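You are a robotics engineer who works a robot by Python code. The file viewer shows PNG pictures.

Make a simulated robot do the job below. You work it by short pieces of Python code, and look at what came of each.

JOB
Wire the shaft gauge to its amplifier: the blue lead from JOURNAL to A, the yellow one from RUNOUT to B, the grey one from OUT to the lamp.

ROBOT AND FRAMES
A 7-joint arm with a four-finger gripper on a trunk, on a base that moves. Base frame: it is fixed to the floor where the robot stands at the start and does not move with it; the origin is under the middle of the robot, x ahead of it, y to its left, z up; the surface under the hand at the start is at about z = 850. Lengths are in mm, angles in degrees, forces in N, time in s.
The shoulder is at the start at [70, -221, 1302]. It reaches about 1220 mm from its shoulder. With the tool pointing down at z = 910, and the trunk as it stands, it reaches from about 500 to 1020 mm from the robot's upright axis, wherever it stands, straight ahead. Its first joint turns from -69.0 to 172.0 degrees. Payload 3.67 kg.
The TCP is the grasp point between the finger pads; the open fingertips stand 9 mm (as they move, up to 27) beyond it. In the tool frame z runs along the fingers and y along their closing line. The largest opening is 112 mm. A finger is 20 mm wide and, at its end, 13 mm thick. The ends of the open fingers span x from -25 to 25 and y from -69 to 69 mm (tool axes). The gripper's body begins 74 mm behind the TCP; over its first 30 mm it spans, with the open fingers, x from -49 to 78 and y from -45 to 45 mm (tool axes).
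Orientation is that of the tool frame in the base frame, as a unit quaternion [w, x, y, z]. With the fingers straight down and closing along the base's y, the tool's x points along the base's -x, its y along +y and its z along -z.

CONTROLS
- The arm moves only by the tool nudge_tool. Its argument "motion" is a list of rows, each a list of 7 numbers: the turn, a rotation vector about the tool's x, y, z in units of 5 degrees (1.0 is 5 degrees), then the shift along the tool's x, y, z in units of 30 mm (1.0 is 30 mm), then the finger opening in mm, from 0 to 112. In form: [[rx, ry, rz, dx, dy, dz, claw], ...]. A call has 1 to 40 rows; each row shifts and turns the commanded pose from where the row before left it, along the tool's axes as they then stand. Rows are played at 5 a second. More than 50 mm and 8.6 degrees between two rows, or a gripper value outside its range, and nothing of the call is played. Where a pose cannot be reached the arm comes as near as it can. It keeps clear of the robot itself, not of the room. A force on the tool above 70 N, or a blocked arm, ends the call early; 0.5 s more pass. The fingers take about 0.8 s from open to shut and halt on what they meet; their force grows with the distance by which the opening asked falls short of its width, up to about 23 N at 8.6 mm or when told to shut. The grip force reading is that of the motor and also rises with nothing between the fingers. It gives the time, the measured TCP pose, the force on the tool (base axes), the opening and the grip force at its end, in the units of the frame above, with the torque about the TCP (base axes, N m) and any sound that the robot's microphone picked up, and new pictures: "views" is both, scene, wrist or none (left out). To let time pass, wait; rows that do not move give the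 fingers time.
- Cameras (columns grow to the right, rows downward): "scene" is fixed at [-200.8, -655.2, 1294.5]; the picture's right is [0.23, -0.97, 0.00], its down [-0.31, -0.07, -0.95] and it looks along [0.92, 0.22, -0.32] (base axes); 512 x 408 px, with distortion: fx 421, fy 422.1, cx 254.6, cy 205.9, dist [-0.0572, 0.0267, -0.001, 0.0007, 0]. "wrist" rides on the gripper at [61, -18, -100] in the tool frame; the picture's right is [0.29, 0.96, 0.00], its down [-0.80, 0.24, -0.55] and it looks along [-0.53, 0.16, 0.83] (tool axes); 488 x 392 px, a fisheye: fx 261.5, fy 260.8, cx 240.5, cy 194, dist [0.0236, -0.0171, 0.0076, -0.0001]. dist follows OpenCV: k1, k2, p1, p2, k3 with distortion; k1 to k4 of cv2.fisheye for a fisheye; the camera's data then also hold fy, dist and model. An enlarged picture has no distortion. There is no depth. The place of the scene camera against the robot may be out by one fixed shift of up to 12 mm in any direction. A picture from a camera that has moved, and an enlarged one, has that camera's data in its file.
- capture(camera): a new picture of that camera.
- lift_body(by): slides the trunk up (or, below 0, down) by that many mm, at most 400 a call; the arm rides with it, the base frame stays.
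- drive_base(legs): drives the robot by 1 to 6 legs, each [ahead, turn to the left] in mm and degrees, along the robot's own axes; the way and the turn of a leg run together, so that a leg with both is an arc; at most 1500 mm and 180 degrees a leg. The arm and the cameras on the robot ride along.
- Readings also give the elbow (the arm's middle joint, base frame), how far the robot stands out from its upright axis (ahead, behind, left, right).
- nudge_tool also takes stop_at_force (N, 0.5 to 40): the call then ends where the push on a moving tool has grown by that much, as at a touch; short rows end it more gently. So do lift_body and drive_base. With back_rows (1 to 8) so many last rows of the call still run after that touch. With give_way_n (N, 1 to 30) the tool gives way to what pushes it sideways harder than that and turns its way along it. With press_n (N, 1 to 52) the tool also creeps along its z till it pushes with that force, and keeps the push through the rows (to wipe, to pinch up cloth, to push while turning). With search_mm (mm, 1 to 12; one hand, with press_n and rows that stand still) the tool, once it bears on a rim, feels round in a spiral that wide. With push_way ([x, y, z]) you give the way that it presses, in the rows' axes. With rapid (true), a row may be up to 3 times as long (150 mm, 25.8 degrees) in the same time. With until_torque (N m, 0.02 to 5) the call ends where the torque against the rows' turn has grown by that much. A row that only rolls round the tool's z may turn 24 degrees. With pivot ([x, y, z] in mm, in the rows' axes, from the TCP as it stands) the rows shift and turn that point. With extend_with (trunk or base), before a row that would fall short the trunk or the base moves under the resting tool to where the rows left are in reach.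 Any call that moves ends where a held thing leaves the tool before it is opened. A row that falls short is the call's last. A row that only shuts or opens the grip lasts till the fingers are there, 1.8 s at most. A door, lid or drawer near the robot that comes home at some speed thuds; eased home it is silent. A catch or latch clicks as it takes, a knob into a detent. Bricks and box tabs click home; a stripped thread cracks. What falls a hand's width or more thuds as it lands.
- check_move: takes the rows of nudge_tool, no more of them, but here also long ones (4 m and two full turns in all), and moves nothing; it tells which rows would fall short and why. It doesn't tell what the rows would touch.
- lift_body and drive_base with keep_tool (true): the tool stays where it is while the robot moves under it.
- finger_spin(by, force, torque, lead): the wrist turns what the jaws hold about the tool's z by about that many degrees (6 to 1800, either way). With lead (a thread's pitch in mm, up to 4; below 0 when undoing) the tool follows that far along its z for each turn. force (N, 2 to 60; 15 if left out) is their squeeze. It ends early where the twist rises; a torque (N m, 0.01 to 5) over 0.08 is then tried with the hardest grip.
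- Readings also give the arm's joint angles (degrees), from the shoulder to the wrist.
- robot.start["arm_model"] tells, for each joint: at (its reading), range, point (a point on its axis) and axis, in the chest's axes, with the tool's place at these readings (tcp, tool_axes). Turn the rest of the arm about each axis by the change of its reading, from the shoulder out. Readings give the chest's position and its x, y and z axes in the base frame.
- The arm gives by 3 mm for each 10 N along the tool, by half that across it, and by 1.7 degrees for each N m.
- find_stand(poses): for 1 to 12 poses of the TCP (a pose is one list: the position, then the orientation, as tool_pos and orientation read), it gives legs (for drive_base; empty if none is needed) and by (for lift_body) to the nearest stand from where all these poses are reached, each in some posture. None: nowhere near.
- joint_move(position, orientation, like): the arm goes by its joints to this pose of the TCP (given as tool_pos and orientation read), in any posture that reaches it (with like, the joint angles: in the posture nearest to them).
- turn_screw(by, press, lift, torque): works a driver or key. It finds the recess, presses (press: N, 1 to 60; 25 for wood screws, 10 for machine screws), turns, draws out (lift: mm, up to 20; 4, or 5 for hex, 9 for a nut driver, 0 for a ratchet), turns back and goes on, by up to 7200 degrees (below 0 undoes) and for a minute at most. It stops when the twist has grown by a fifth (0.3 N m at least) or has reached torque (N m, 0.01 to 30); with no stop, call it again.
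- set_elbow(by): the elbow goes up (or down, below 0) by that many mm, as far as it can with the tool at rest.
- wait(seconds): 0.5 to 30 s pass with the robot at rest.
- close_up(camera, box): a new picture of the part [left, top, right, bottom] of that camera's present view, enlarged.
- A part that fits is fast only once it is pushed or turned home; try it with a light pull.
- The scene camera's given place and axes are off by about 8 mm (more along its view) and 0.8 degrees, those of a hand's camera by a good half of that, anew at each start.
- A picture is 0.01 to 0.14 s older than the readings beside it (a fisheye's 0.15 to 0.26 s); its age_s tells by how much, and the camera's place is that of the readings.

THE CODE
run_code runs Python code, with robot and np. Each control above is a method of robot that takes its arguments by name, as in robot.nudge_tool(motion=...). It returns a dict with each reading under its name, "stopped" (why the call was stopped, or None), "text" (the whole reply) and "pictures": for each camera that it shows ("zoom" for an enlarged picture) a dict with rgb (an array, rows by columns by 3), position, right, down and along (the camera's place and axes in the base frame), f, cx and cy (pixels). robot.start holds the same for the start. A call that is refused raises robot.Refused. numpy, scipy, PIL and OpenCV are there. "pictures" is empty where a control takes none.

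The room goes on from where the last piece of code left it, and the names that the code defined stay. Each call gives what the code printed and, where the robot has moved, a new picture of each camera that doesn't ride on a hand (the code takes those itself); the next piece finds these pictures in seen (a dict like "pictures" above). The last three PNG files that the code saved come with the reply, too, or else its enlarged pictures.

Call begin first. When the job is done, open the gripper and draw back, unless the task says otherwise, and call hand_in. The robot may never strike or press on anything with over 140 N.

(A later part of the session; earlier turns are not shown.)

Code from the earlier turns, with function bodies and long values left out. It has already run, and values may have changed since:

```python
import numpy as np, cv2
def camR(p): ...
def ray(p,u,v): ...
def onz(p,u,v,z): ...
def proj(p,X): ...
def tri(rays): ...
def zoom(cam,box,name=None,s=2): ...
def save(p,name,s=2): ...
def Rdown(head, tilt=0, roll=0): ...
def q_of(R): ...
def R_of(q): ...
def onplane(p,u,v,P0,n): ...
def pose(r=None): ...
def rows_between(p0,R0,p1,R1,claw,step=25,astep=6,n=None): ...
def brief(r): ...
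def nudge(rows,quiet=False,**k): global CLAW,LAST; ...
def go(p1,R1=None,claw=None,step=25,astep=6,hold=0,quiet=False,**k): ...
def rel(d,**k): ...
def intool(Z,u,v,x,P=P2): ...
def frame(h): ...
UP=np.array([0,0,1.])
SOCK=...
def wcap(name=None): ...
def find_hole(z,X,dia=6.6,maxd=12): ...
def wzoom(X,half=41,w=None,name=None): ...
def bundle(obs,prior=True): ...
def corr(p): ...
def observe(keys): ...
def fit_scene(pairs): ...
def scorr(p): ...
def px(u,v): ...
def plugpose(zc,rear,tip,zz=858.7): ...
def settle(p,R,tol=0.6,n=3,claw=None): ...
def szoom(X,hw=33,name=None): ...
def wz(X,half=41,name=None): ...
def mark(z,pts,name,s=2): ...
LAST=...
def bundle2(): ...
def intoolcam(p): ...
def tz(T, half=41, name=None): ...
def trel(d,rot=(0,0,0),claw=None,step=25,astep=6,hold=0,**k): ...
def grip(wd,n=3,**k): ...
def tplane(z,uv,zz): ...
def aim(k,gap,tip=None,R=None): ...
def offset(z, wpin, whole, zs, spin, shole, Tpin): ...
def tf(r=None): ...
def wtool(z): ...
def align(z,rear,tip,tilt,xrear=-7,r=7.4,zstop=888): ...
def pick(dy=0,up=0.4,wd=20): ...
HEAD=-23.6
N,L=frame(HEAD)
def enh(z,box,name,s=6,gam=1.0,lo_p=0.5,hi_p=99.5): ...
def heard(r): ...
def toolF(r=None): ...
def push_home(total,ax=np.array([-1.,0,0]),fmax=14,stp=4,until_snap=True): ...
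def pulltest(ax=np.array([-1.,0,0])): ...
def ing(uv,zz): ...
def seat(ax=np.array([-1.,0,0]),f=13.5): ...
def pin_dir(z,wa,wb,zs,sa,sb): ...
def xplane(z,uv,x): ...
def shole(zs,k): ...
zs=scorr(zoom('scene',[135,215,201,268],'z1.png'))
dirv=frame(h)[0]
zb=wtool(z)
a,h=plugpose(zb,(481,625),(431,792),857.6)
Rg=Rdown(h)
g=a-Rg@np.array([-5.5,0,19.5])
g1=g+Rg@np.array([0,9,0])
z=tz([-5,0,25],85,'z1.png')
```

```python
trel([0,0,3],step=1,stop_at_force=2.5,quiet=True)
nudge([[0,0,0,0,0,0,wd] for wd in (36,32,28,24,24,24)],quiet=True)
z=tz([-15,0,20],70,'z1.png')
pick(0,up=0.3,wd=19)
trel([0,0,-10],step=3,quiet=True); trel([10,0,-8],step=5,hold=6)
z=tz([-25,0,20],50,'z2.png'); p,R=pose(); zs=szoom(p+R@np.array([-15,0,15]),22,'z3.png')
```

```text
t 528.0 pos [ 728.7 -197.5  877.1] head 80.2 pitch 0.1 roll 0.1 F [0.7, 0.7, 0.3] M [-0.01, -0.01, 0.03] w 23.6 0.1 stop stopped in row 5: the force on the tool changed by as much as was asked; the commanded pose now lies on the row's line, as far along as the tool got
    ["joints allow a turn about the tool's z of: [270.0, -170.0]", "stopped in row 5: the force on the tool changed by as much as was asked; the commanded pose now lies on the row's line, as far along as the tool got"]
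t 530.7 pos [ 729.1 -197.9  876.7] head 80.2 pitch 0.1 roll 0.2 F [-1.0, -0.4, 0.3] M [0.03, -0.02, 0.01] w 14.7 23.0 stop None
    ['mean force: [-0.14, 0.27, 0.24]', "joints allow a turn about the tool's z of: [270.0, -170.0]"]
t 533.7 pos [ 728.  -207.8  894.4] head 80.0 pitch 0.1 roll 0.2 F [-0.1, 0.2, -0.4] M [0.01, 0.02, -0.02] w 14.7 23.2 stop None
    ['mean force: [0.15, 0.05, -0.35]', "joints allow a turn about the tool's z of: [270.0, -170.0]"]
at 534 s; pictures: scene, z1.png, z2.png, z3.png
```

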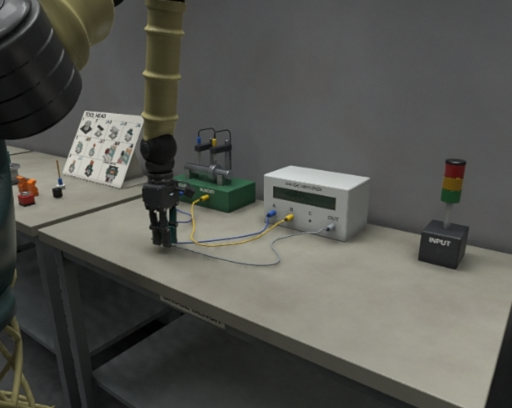

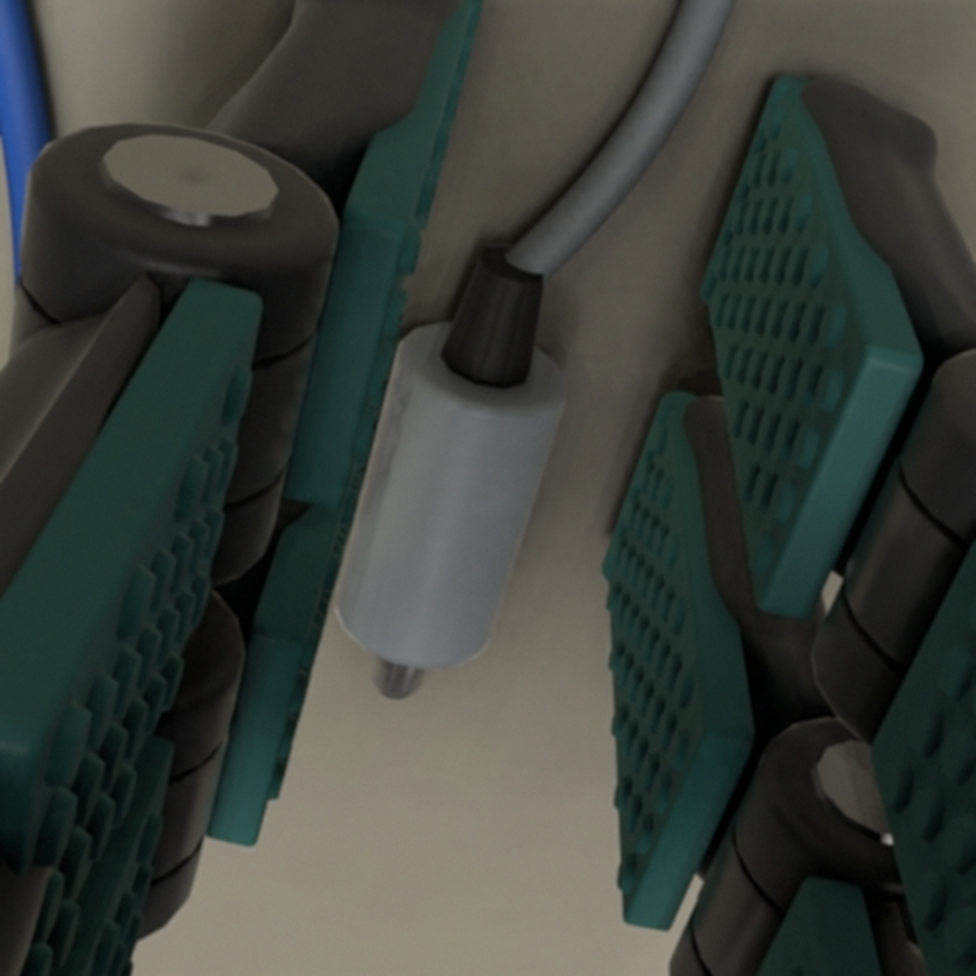

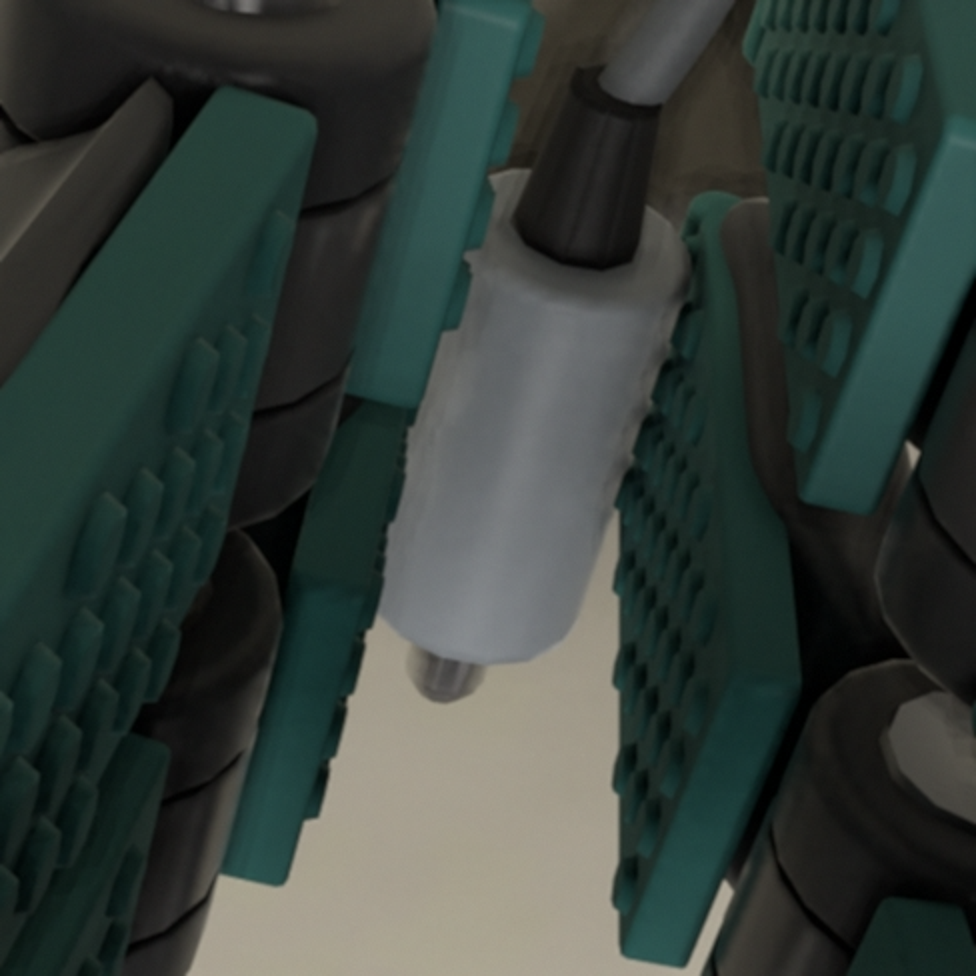

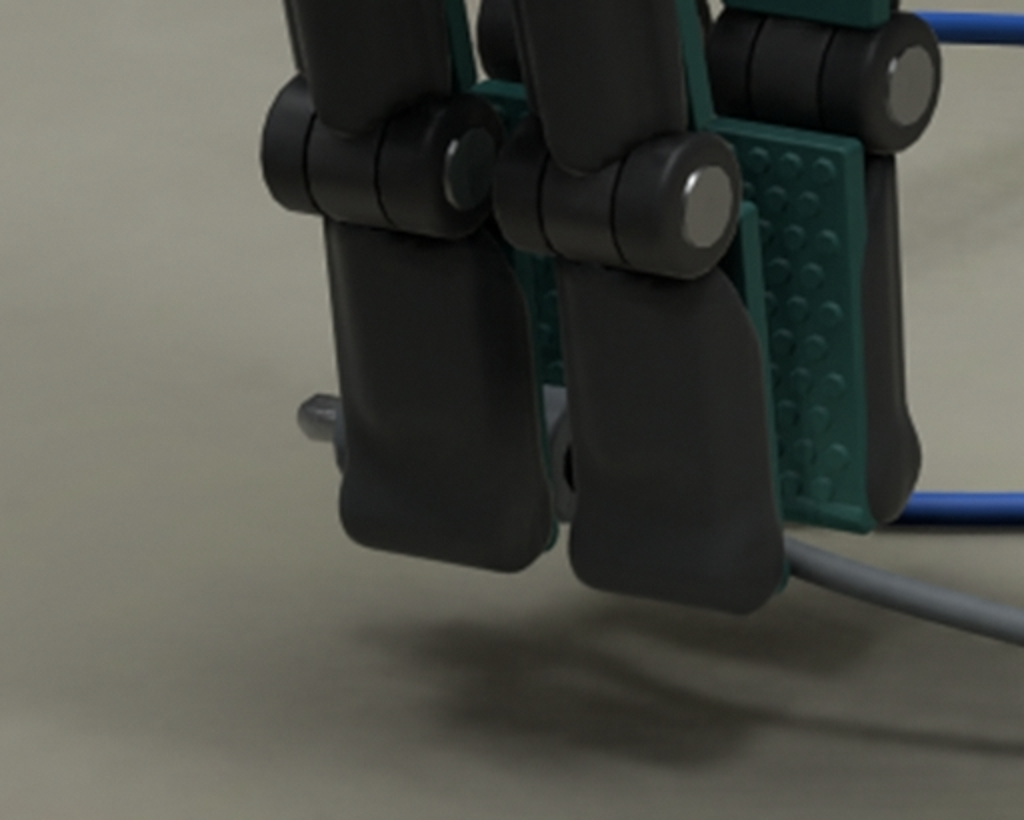

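```python
e=tplane(z,(446,672),19.6); print(e)
go([690,-290,990],Rdown(85),step=12,quiet=True)
go([640,-450,1040],Rdown(70),step=12,hold=2)
p,R=pose(); zs=szoom(p+R@np.array([-30,0,19]),14,'z1.png')
go([620,-680,1020],Rdown(10),step=12,astep=4)
_=szoom([720,-620,900],130,'z2.png')
zl=scorr(zoom('scene',[395,150,505,280],'z3.png'))
```

```text
[-40.43  -0.    19.6 ]
t 540.0 pos [ 640.7 -449.5 1036.8] head 70.0 pitch -0.1 roll -0.2 F [0.1, 1.1, 0.4] M [0.01, 0.01, 0.0] w 14.7 23.0 stop None
    ['mean force: [-0.11, -0.42, 0.14]', "joints allow a turn about the tool's z of: [330.0, -150.0]"]
t 544.5 pos [ 619.1 -683.4 1020.5] head 10.1 pitch 0.0 roll 0.1 F [1.2, 0.0, -1.0] M [0.0, -0.01, 0.03] w 14.7 22.7 stop None
    ["joints allow a turn about the tool's z of: [290.0, -170.0]"]
at 545 s; pictures: scene, z1.png, z2.png, z3.png
```

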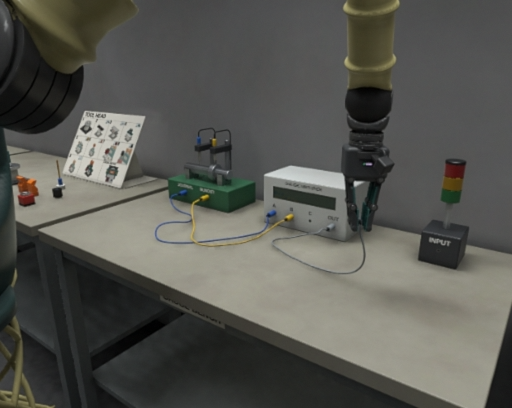

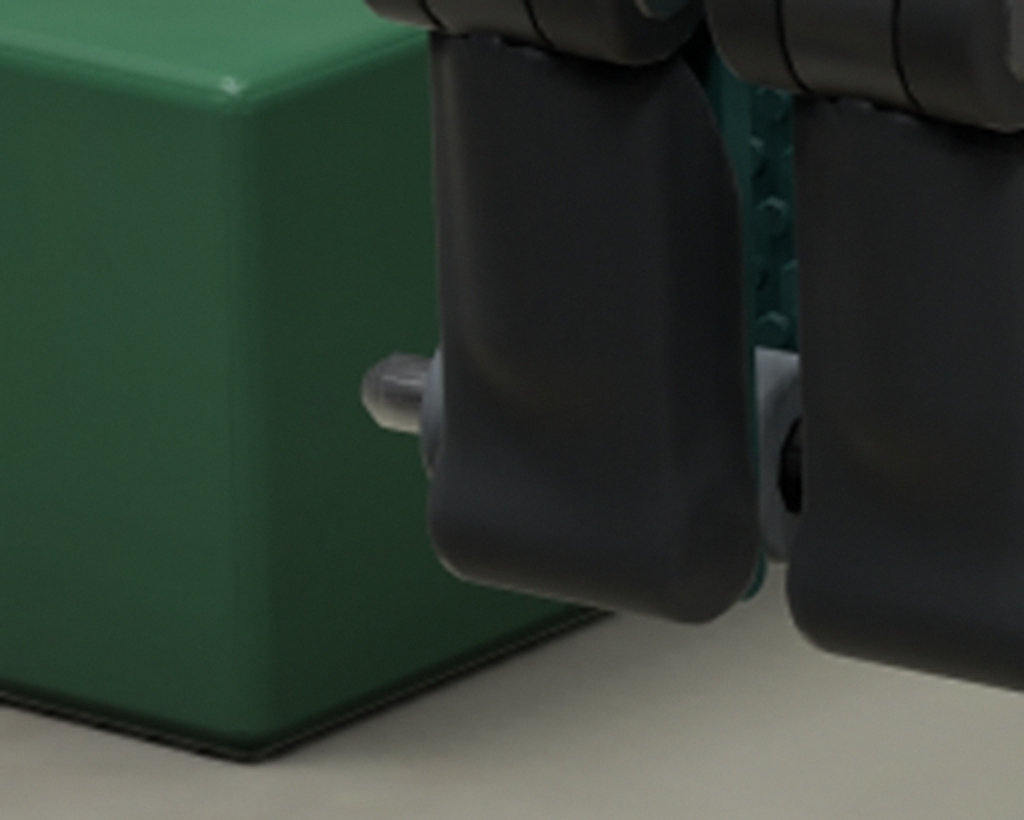

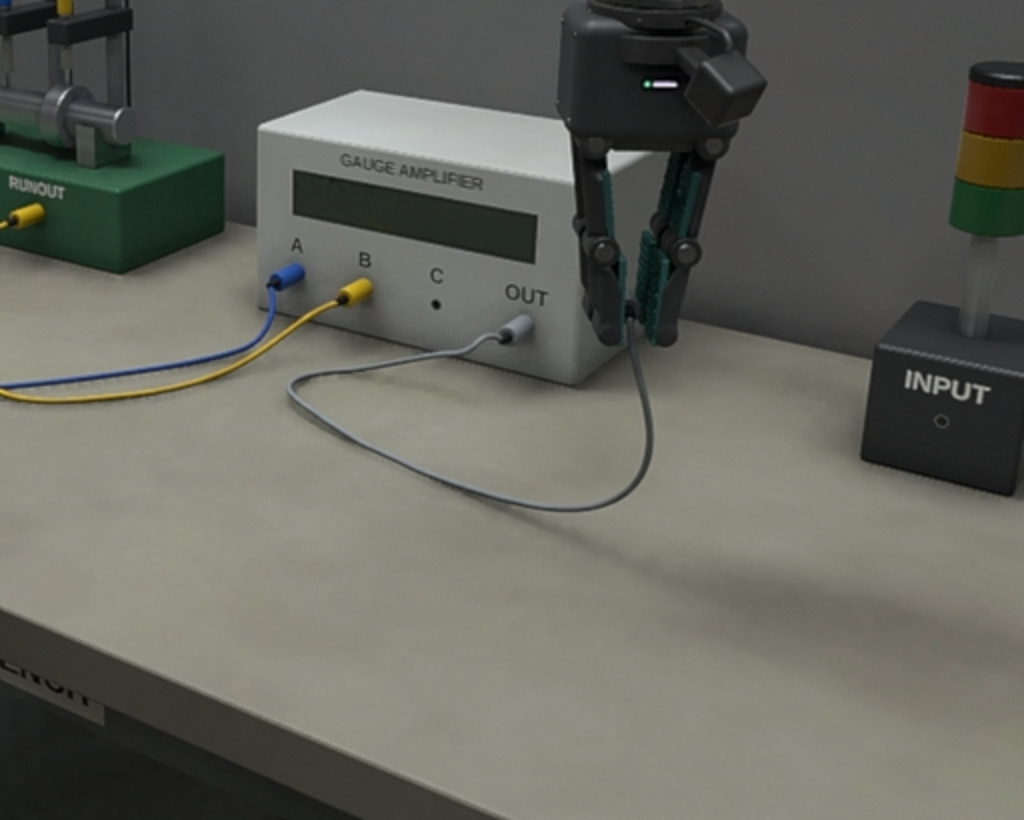

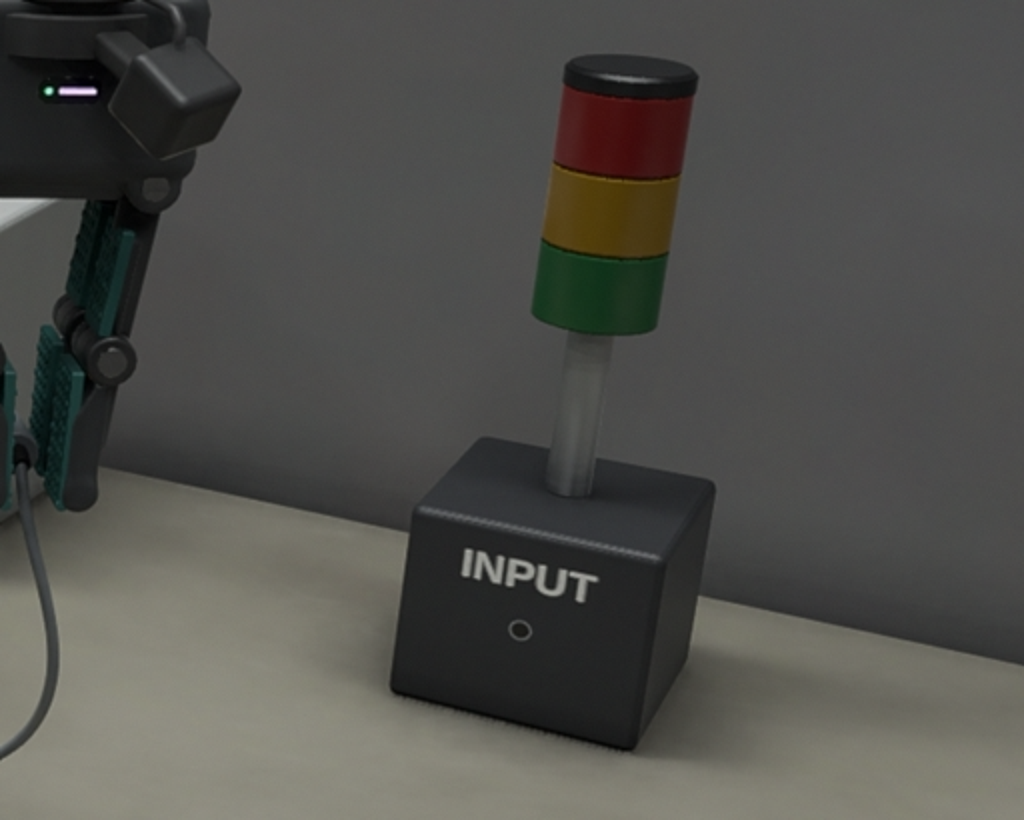

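```python
c1=onplane(zl,*px(414,512),SOCK['IN'],N); c2=onplane(zl,*px(662,558),SOCK['IN'],N); print(c1,c2)
pb=onz(zl,*px(570,487),c1[2]); print('pole set back',(pb-SOCK['IN'])@N,(pb-SOCK['IN'])@L)
tl=onplane(zl,*px(533,305),pb,N); tr=onplane(zl,*px(659,318),pb,N); print('tower dia',np.linalg.norm(tl-tr),tl[2],onplane(zl,*px(630,68),pb,N)[2])
bl=onz(zl,*px(392,692),850.4); br=onz(zl,*px(635,750),850.4); d=bl-br; print('face heading',np.degrees(np.arctan2(d[1],d[0]))-90)
TIP=np.array([-42.3,0,19.6]); RI=Rdown(HEAD,0,-25)
go(SOCK['IN']-N*130+UP*50,Rdown(HEAD),step=10,astep=3,quiet=True)
p1,_=aim('IN',40,R=RI); p0,R0=pose()
print(robot.check_move(motion=rows_between(p0,R0,p1,RI,0,n=1)+[[0,0,0,-50/30,0,0,0]])['text'])
go(*aim('IN',45,R=RI),step=6,astep=3,quiet=True)
go(*aim('IN',22,R=RI),step=6,quiet=True,hold=2,stop_at_force=4)
z0=tz([-50,0,20],35,'z1.png'); P0=pose()
go(*aim('IN',8,R=RI),step=3,hold=3,stop_at_force=4)
z=tz([-45,0,20],30,'z2.png'); zs=szoom(SOCK['IN']-N*15,20,'z3.png')
```

```text
[ 797.22 -835.82  927.94] [ 762.44 -915.45  930.39]
pole set back 63.089816560948876 1.9781551110281643
tower dia 44.72808504961351 998.3200290417565 1094.4708623358817
face heading -22.027213760119125
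every row is in reach
t 554.6 pos [ 734.6 -848.9  907.7] head -23.7 pitch 0.1 roll -25.2 F [0.0, 0.9, -0.6] M [0.0, -0.04, 0.02] w 14.7 22.7 stop None
    ['mean force: [-0.07, -0.08, -0.27]', "joints allow a turn about the tool's z of: [230.0, -210.0]"]
at 555 s; pictures: scene, z1.png, z2.png, z3.png
```

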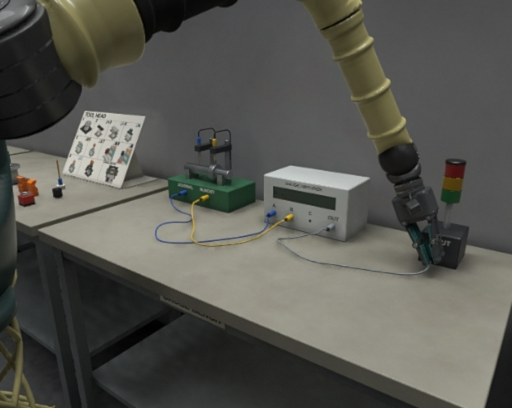

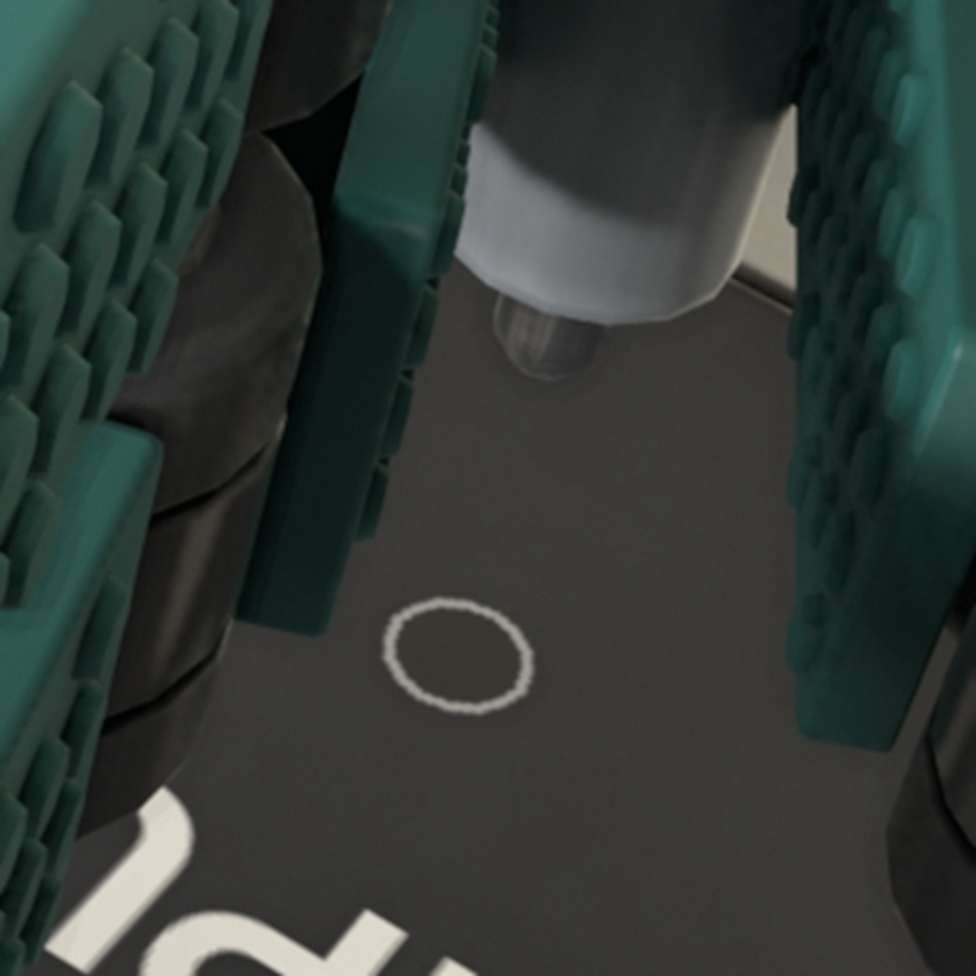

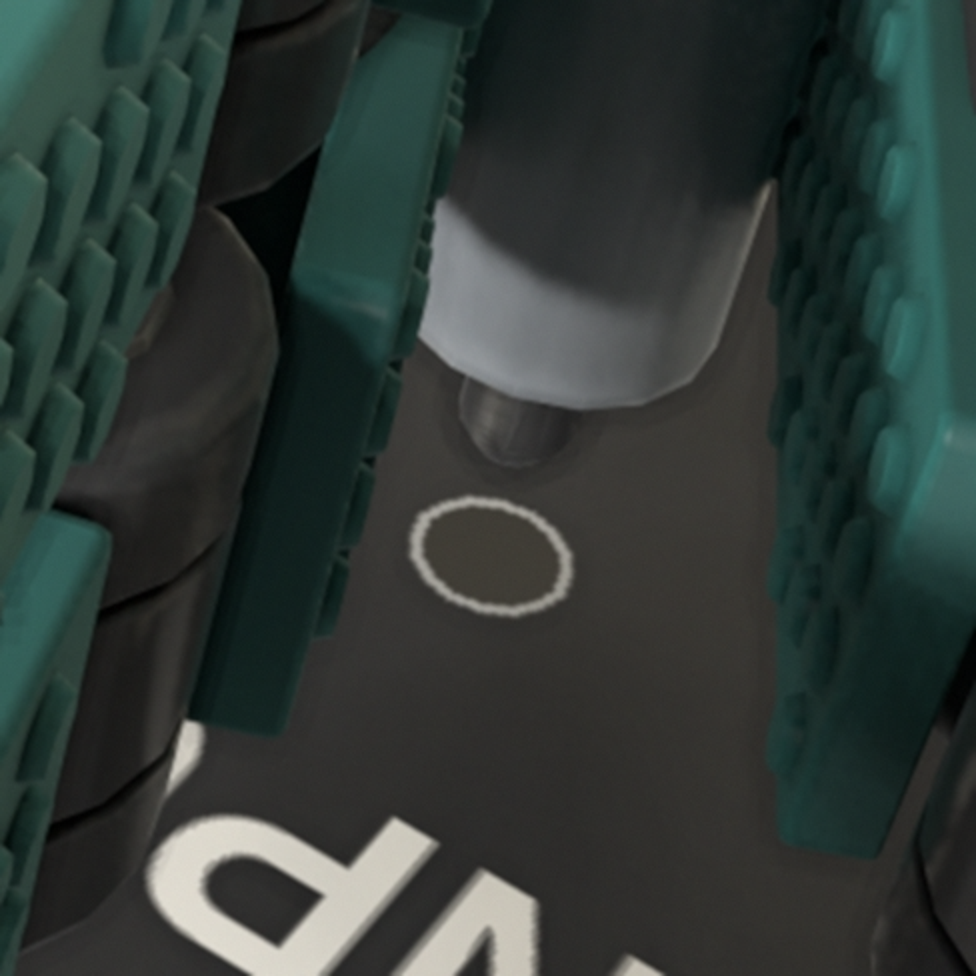

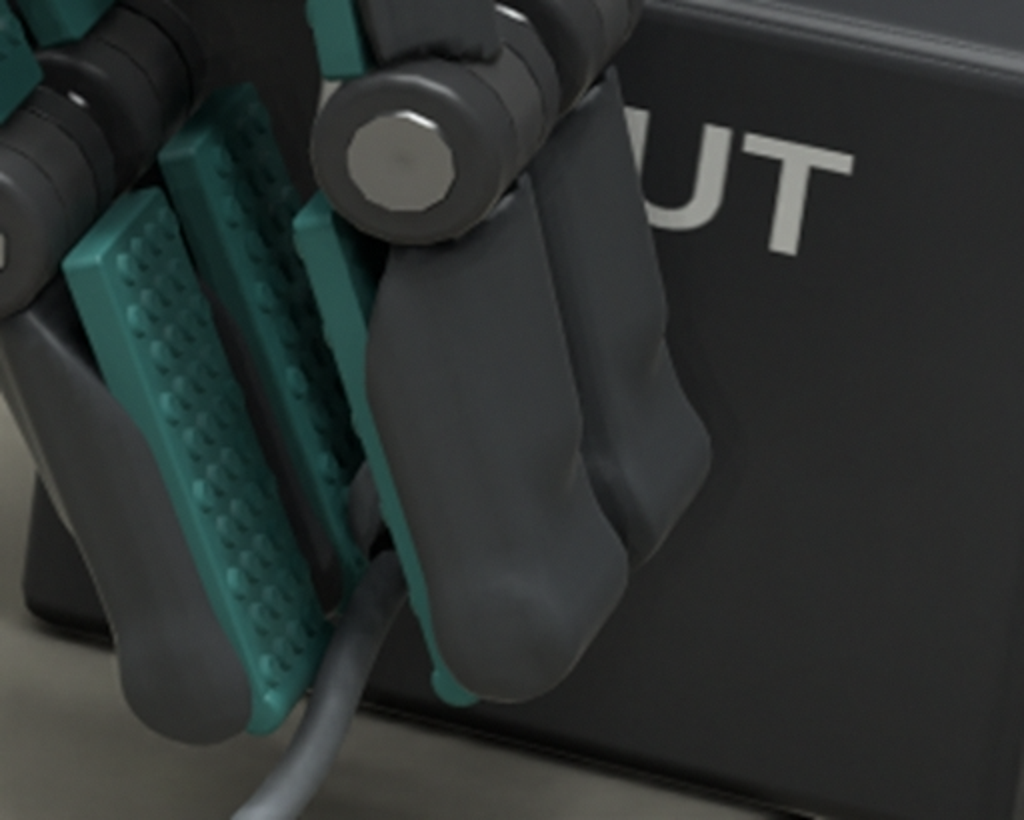

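```python
e=tplane(z,(517,420),19.6); print('pin',e)
print(tplane(z0,(459,656),19.6),tplane(z,(491.5,557),19.6))
for P,zz,uv in [(P0,z0,(459,656)),(pose(),z,(491.5,557))]:
    xf=-(SOCK['IN']-P[0])@N; print(xf,xplane(zz,uv,xf))
hh=tplane(z,(491.5,557),19.6)
trel([-2,(hh[1]-e[1]),0.3],hold=3)
z=tz([-45,0,20],30,'z1.png')
trel([-8,0,0],step=0.6,stop_at_force=3,hold=3); tf()
z=tz([-45,0,20],30,'z2.png')
```

```text
pin [-40.49  -0.15  19.6 ]
[-62.24   0.28  19.6 ] [-48.78   0.58  19.6 ]
-64.03732666995234 [-64.04   0.49  21.34]
-52.151325952943075 [-52.15   1.03  23.25]
t 555.5 pos [ 736.9 -848.6  907.7] head -23.7 pitch 0.1 roll -25.2 F [0.5, 0.2, -0.1] M [-0.01, 0.02, 0.01] w 14.7 22.5 stop None
    ['mean force: [-0.22, 0.03, -0.23]', "joints allow a turn about the tool's z of: [230.0, -210.0]"]
t 558.2 pos [ 742.9 -851.3  906.4] head -23.6 pitch 0.1 roll -25.2 F [1.1, 1.3, -1.5] M [0.08, 0.03, 0.08] w 14.7 22.7 stop stopped in row 11: the force on the tool changed by as much as was asked; the commanded pose now lies on the row's line, as far along as the tool got
    ["joints allow a turn about the tool's z of: [230.0, -210.0]", "stopped in row 11: the force on the tool changed by as much as was asked; the commanded pose now lies on the row's line, as far along as the tool got"]
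   tool F [-0.48  2.12  0.66] tool M [-0.06  0.02 -0.1 ]
at 558 s; pictures: scene, z1.png, z2.png
```

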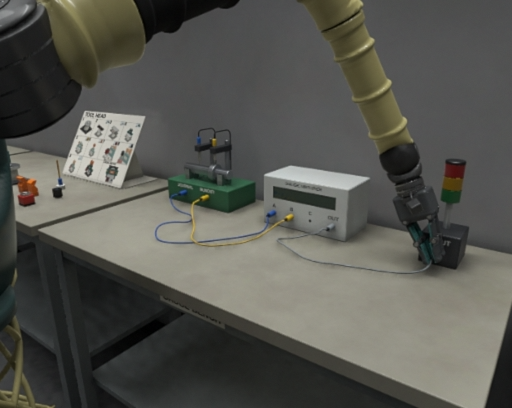

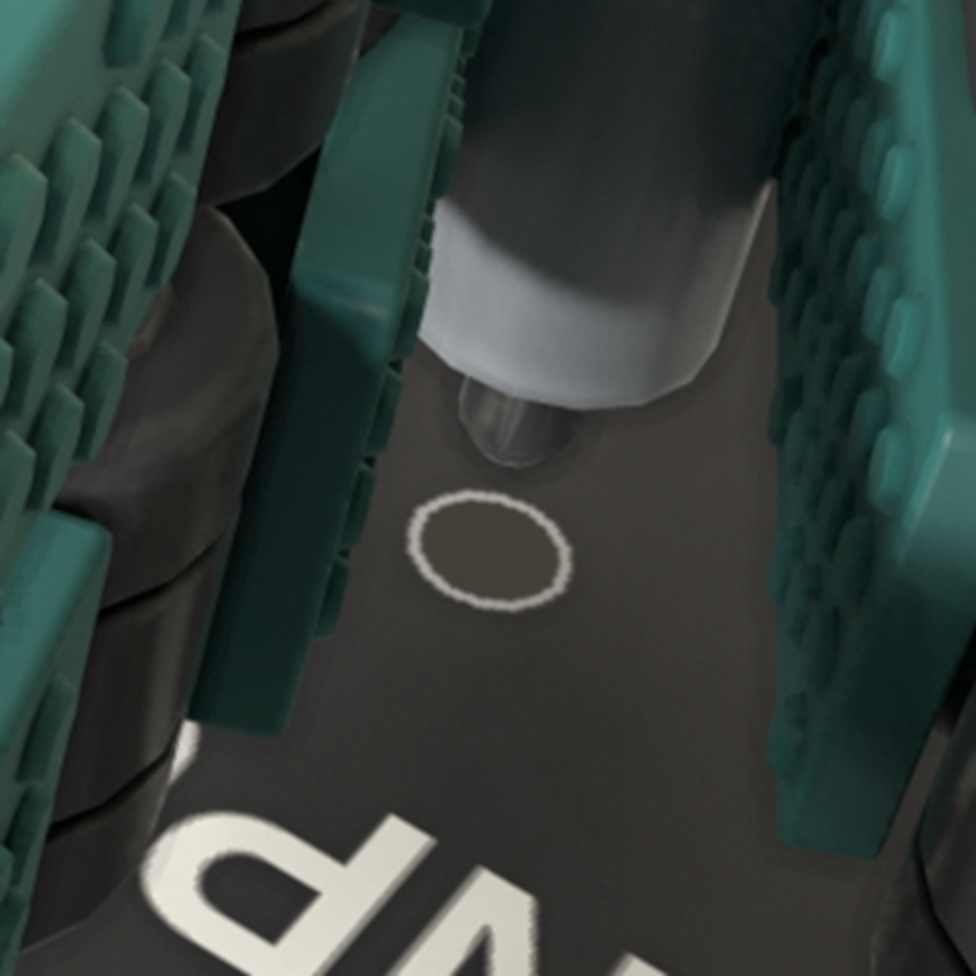

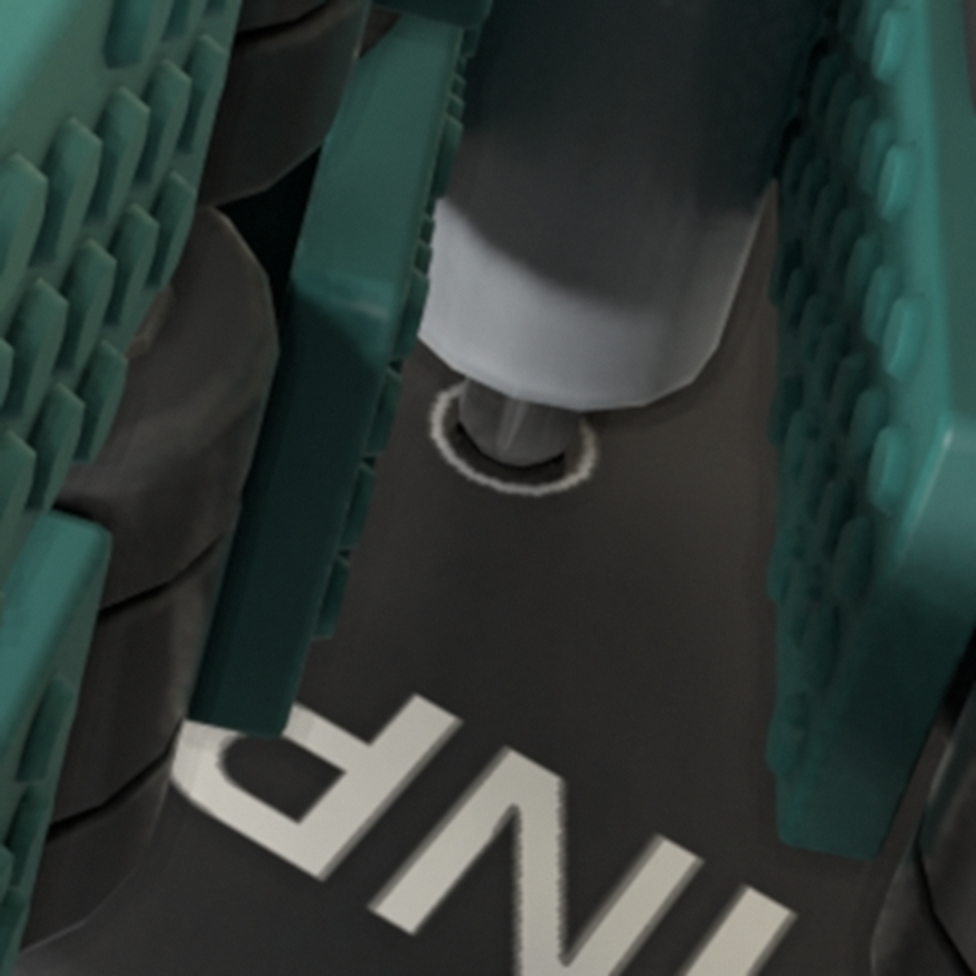

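```python
push_home(6,stp=1.5,fmax=10)
z=tz([-45,0,20],30,'z1.png')
if -(toolF()@np.array([-1.,0,0]))<10 and not heard(LAST): push_home(7.5,stp=1.5,fmax=15)
z=tz([-45,0,20],30,'z2.png'); zl2=scorr(zoom('scene',[395,150,505,280],'z3.png'))
```

```text
1.5 pos [ 744.6 -850.5  907.4] n 1022.8 F [ 1.72  1.76 -0.16] M [-0.04  0.05 -0.09] []
3.0 pos [ 744.8 -852.   908.2] n 1023.6 F [2.99 2.33 0.4 ] M [-0.03  0.08 -0.09] []
4.5 pos [ 745.  -852.1  907.9] n 1023.8 F [ 4.84  2.17 -0.21] M [-0.01  0.11 -0.08] []
6.0 pos [ 745.5 -852.   907.8] n 1024.2 F [ 6.34 -0.43  0.73] M [0.01 0.12 0.06] []
1.5 pos [ 747.5 -851.6  908.2] n 1025.9 F [8.24 0.53 0.17] M [ 0.01  0.18 -0.06] []
3.0 pos [ 747.  -853.5  907.6] n 1026.2 F [11.42  1.85 -0.  ] M [-0.07  0.28 -0.04] []
4.5 pos [ 750.2 -853.7  907.4] n 1029.2 F [ 9.15 -1.24 -0.41] M [0.05 0.15 0.04] ['heard: snap']
at 567 s; pictures: scene, z1.png, z2.png, z3.png
```

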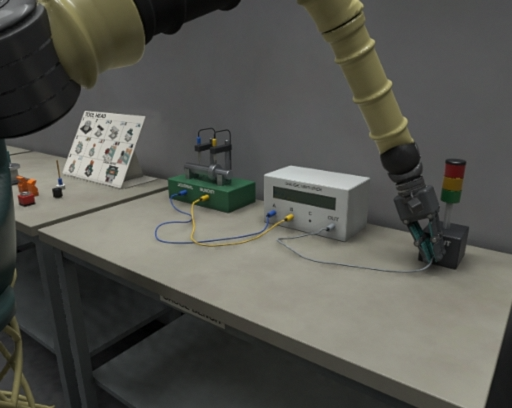

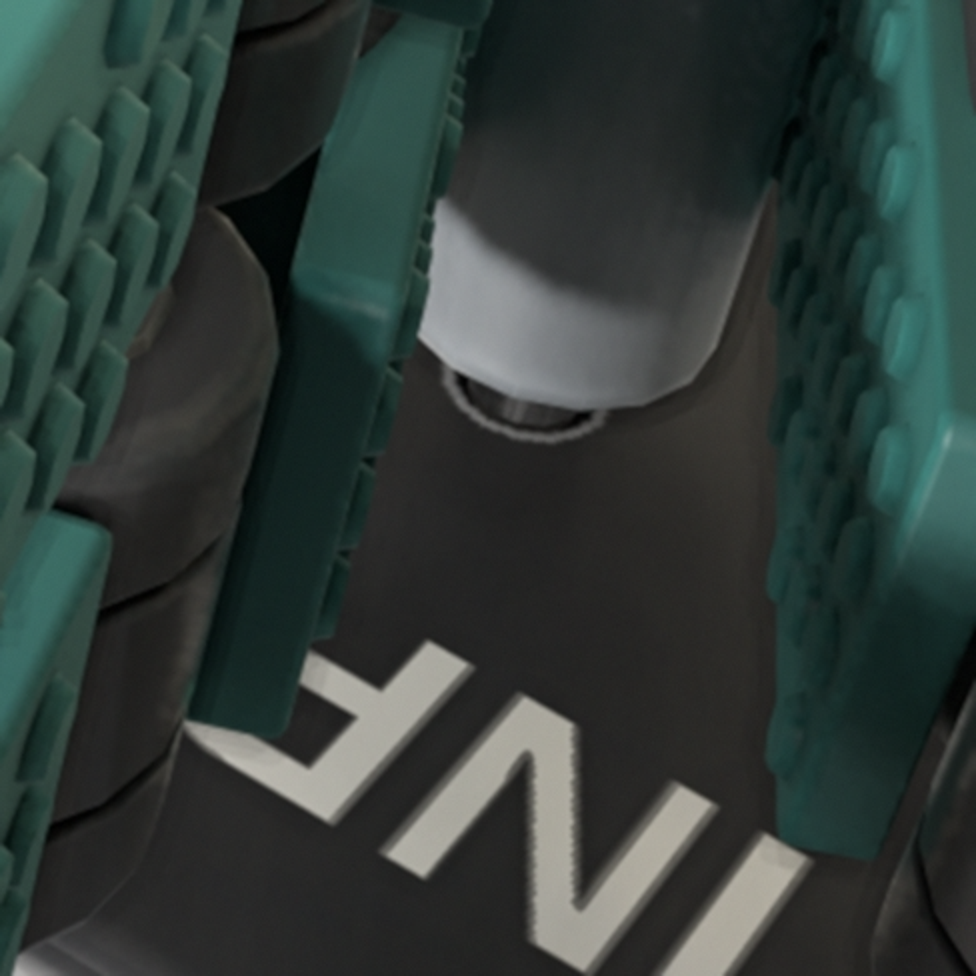

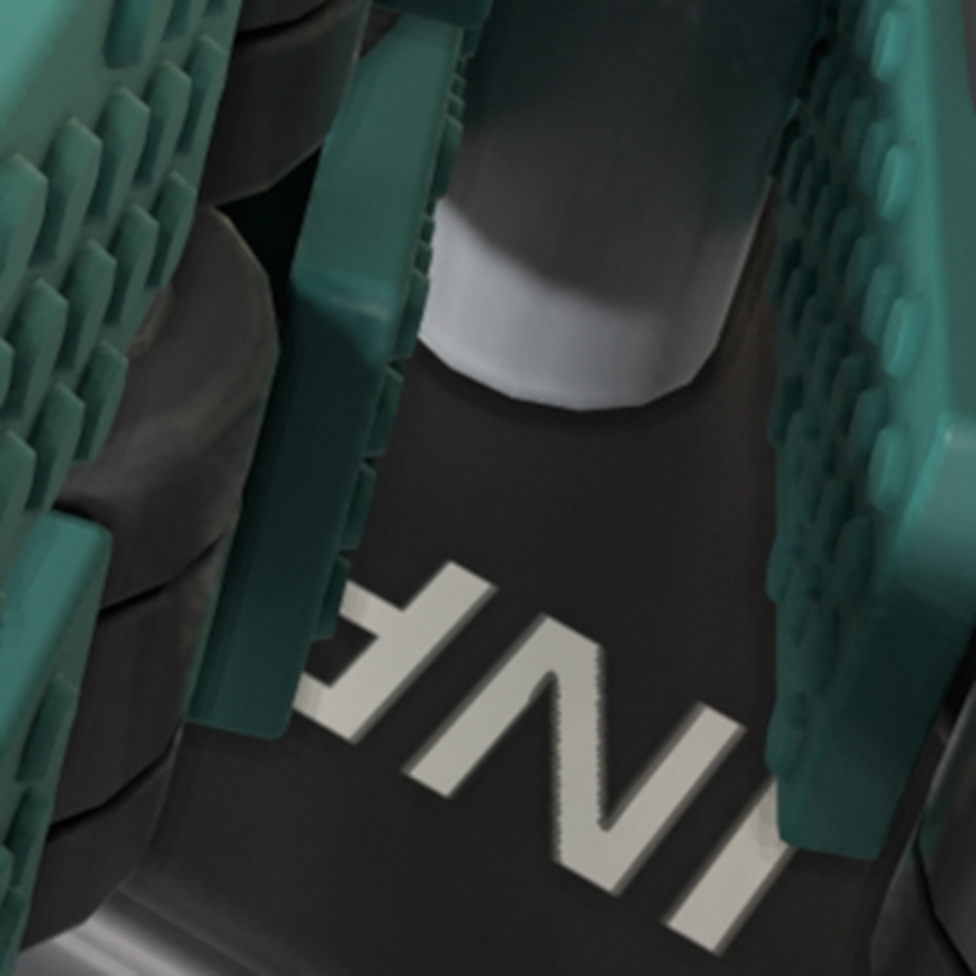

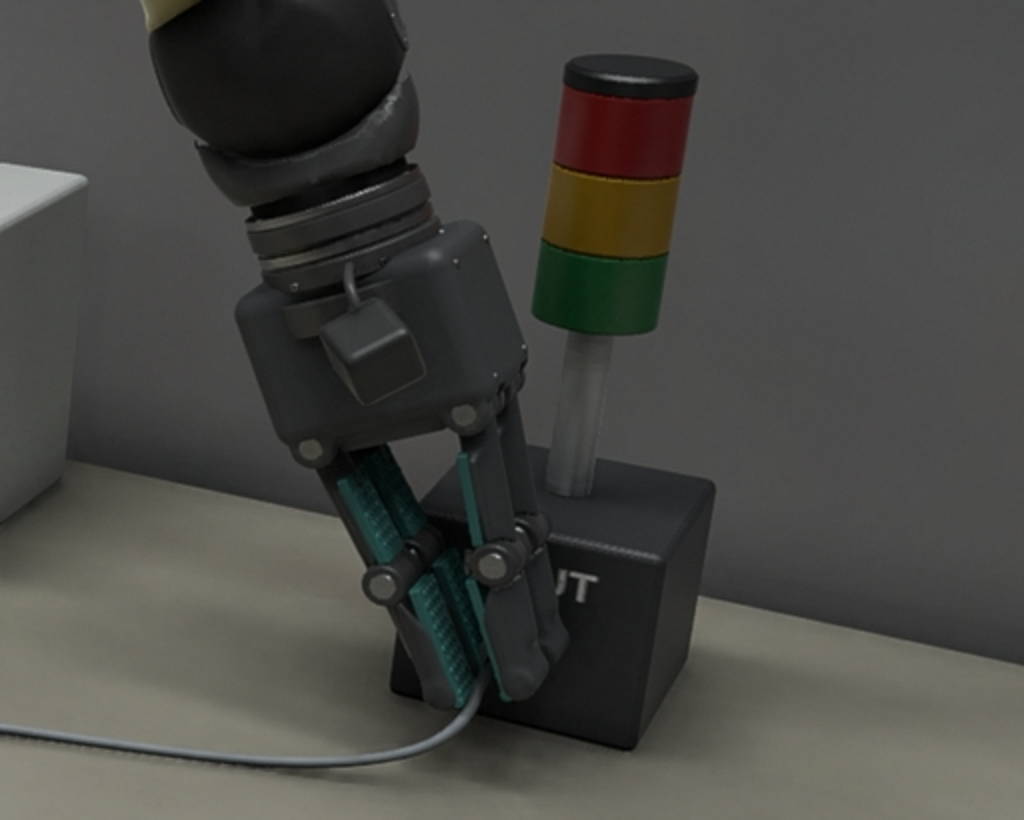

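```python
seat(); pulltest()
grip(21,2,quiet=True); grip(30,2)
trel([4,0,-28],step=4,stop_at_force=4)
go(pose()[0]-N*70+UP*50,step=12,quiet=True)
go([560,-660,1150],Rdown(HEAD),step=20,astep=4,claw=112,hold=3)
robot.wait(seconds=3)
_=szoom((SOCK['J']+SOCK['RU'])/2-N*20,36,'z1.png')
_=szoom((SOCK['A']+SOCK['OUT'])/2-N*20,48,'z2.png')
_=szoom(SOCK['IN']-N*10+UP*10,36,'z3.png')
```

```text
seat [ 8.88 -0.58 -1.14] 1029.7 []
seat [ 8.89 -0.26 -0.3 ] 1030.5 []
seat [ 9.26 -0.5  -1.2 ] 1030.6 []
seat [12.98  0.08 -1.22] 1030.7 []
seat [13.02 -0.37 -1.87] 1030.7 []
seat [16.21  0.57 -2.22] 1030.7 []
[ 8.51  0.33 -1.03] 1030.7 []
[ 6.79 -0.52 -0.91] 1030.6 []
[4.94 1.05 0.86] 1030.7 []
[4.97 0.72 0.68] 1030.7 []
[1.21 0.02 1.43] 1030.6 []
[ 0.07 -0.97  0.54] 1030.6 []
[ 0.47 -0.78  0.49] 1030.6 []
[-1.74 -2.66  1.48] 1030.5 []
[-3.85 -2.06  1.13] 1030.6 []
back [-3.51 -1.59  1.09] 1030.6 []
back [-0.3  -1.8  -1.17] 1030.6 []
back [-0.58 -1.44 -0.01] 1030.6 []
back [ 3.05 -0.47  0.49] 1030.6 []
t 586.7 pos [ 753.1 -854.6  907.7] head -23.7 pitch 0.3 roll -25.1 F [0.6, 0.3, -0.3] M [0.02, 0.03, -0.04] w 29.8 0.0 stop None
    ['mean force: [-0.36, 0.27, -0.19]', "joints allow a turn about the tool's z of: [220.0, -210.0]"]
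t 589.0 pos [ 754.2 -841.9  932.7] head -23.6 pitch 0.4 roll -25.1 F [-0.5, -0.4, 0.1] M [0.01, 0.03, -0.01] w 29.8 0.0 stop None
    ["joints allow a turn about the tool's z of: [230.0, -210.0]"]
t 594.9 pos [ 558.9 -660.3 1149. ] head -23.5 pitch -0.0 roll 0.0 F [-0.1, 0.4, 0.4] M [-0.02, 0.0, 0.03] w 112.3 0.1 stop None
    ['mean force: [-0.15, 0.1, -0.09]', "joints allow a turn about the tool's z of: [260.0, -160.0]"]
at 598 s; pictures: scene, z1.png, z2.png, z3.png
```

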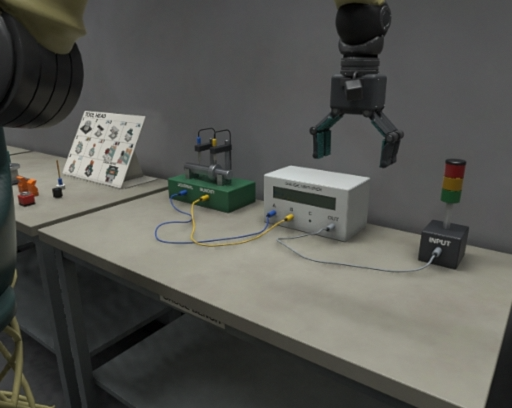

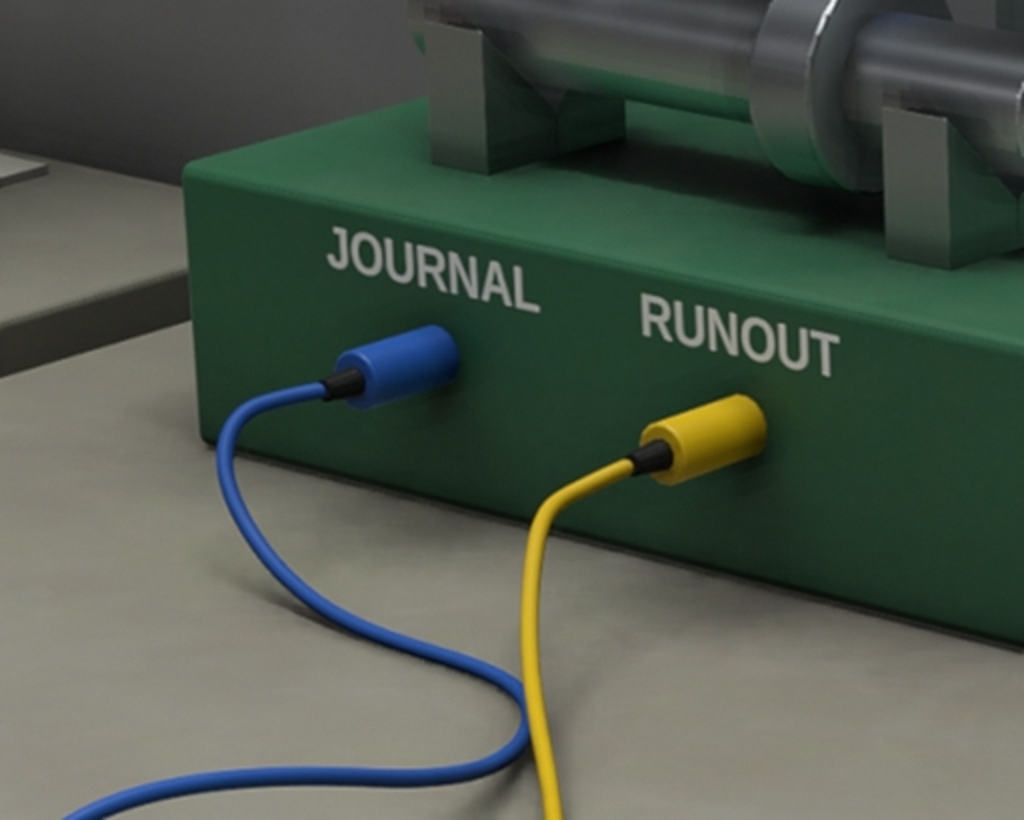

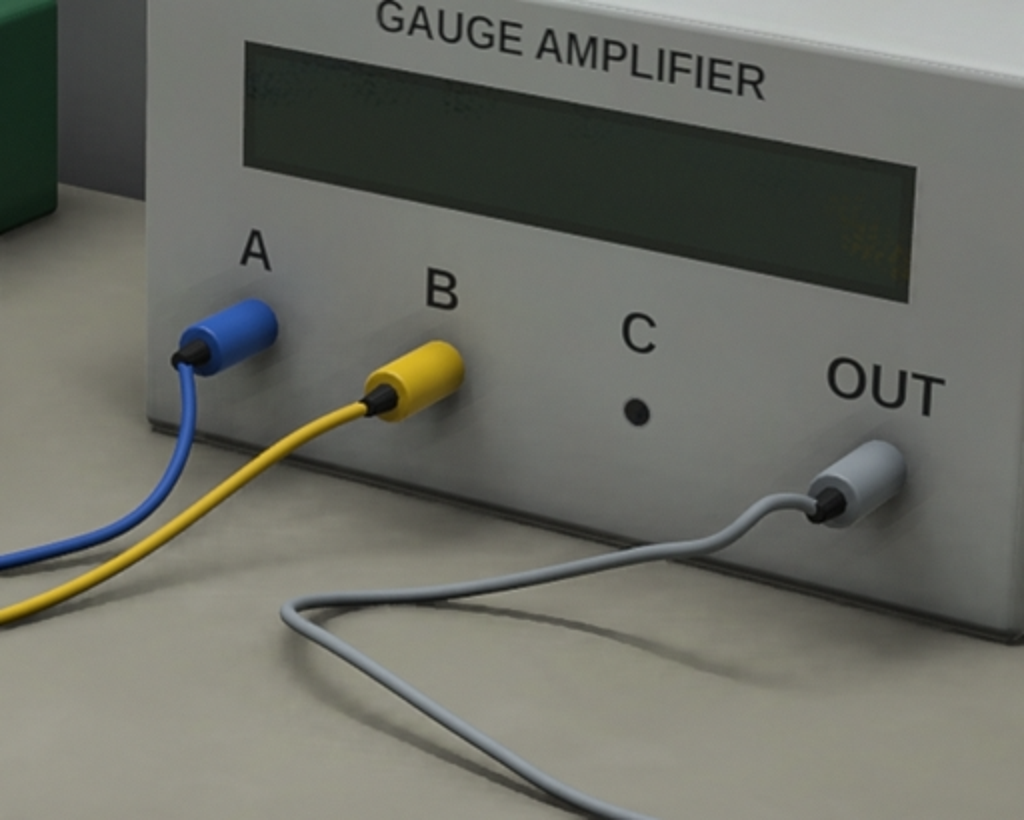

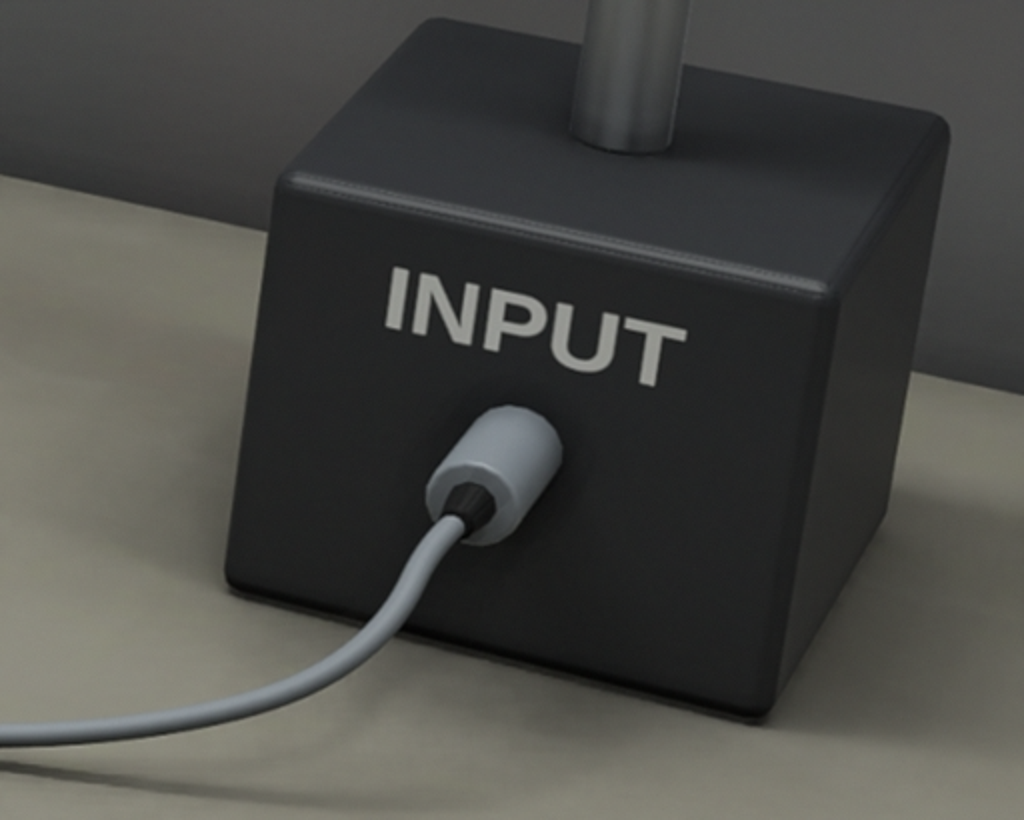

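Request:
hand_in()

```text
Handed in.
```

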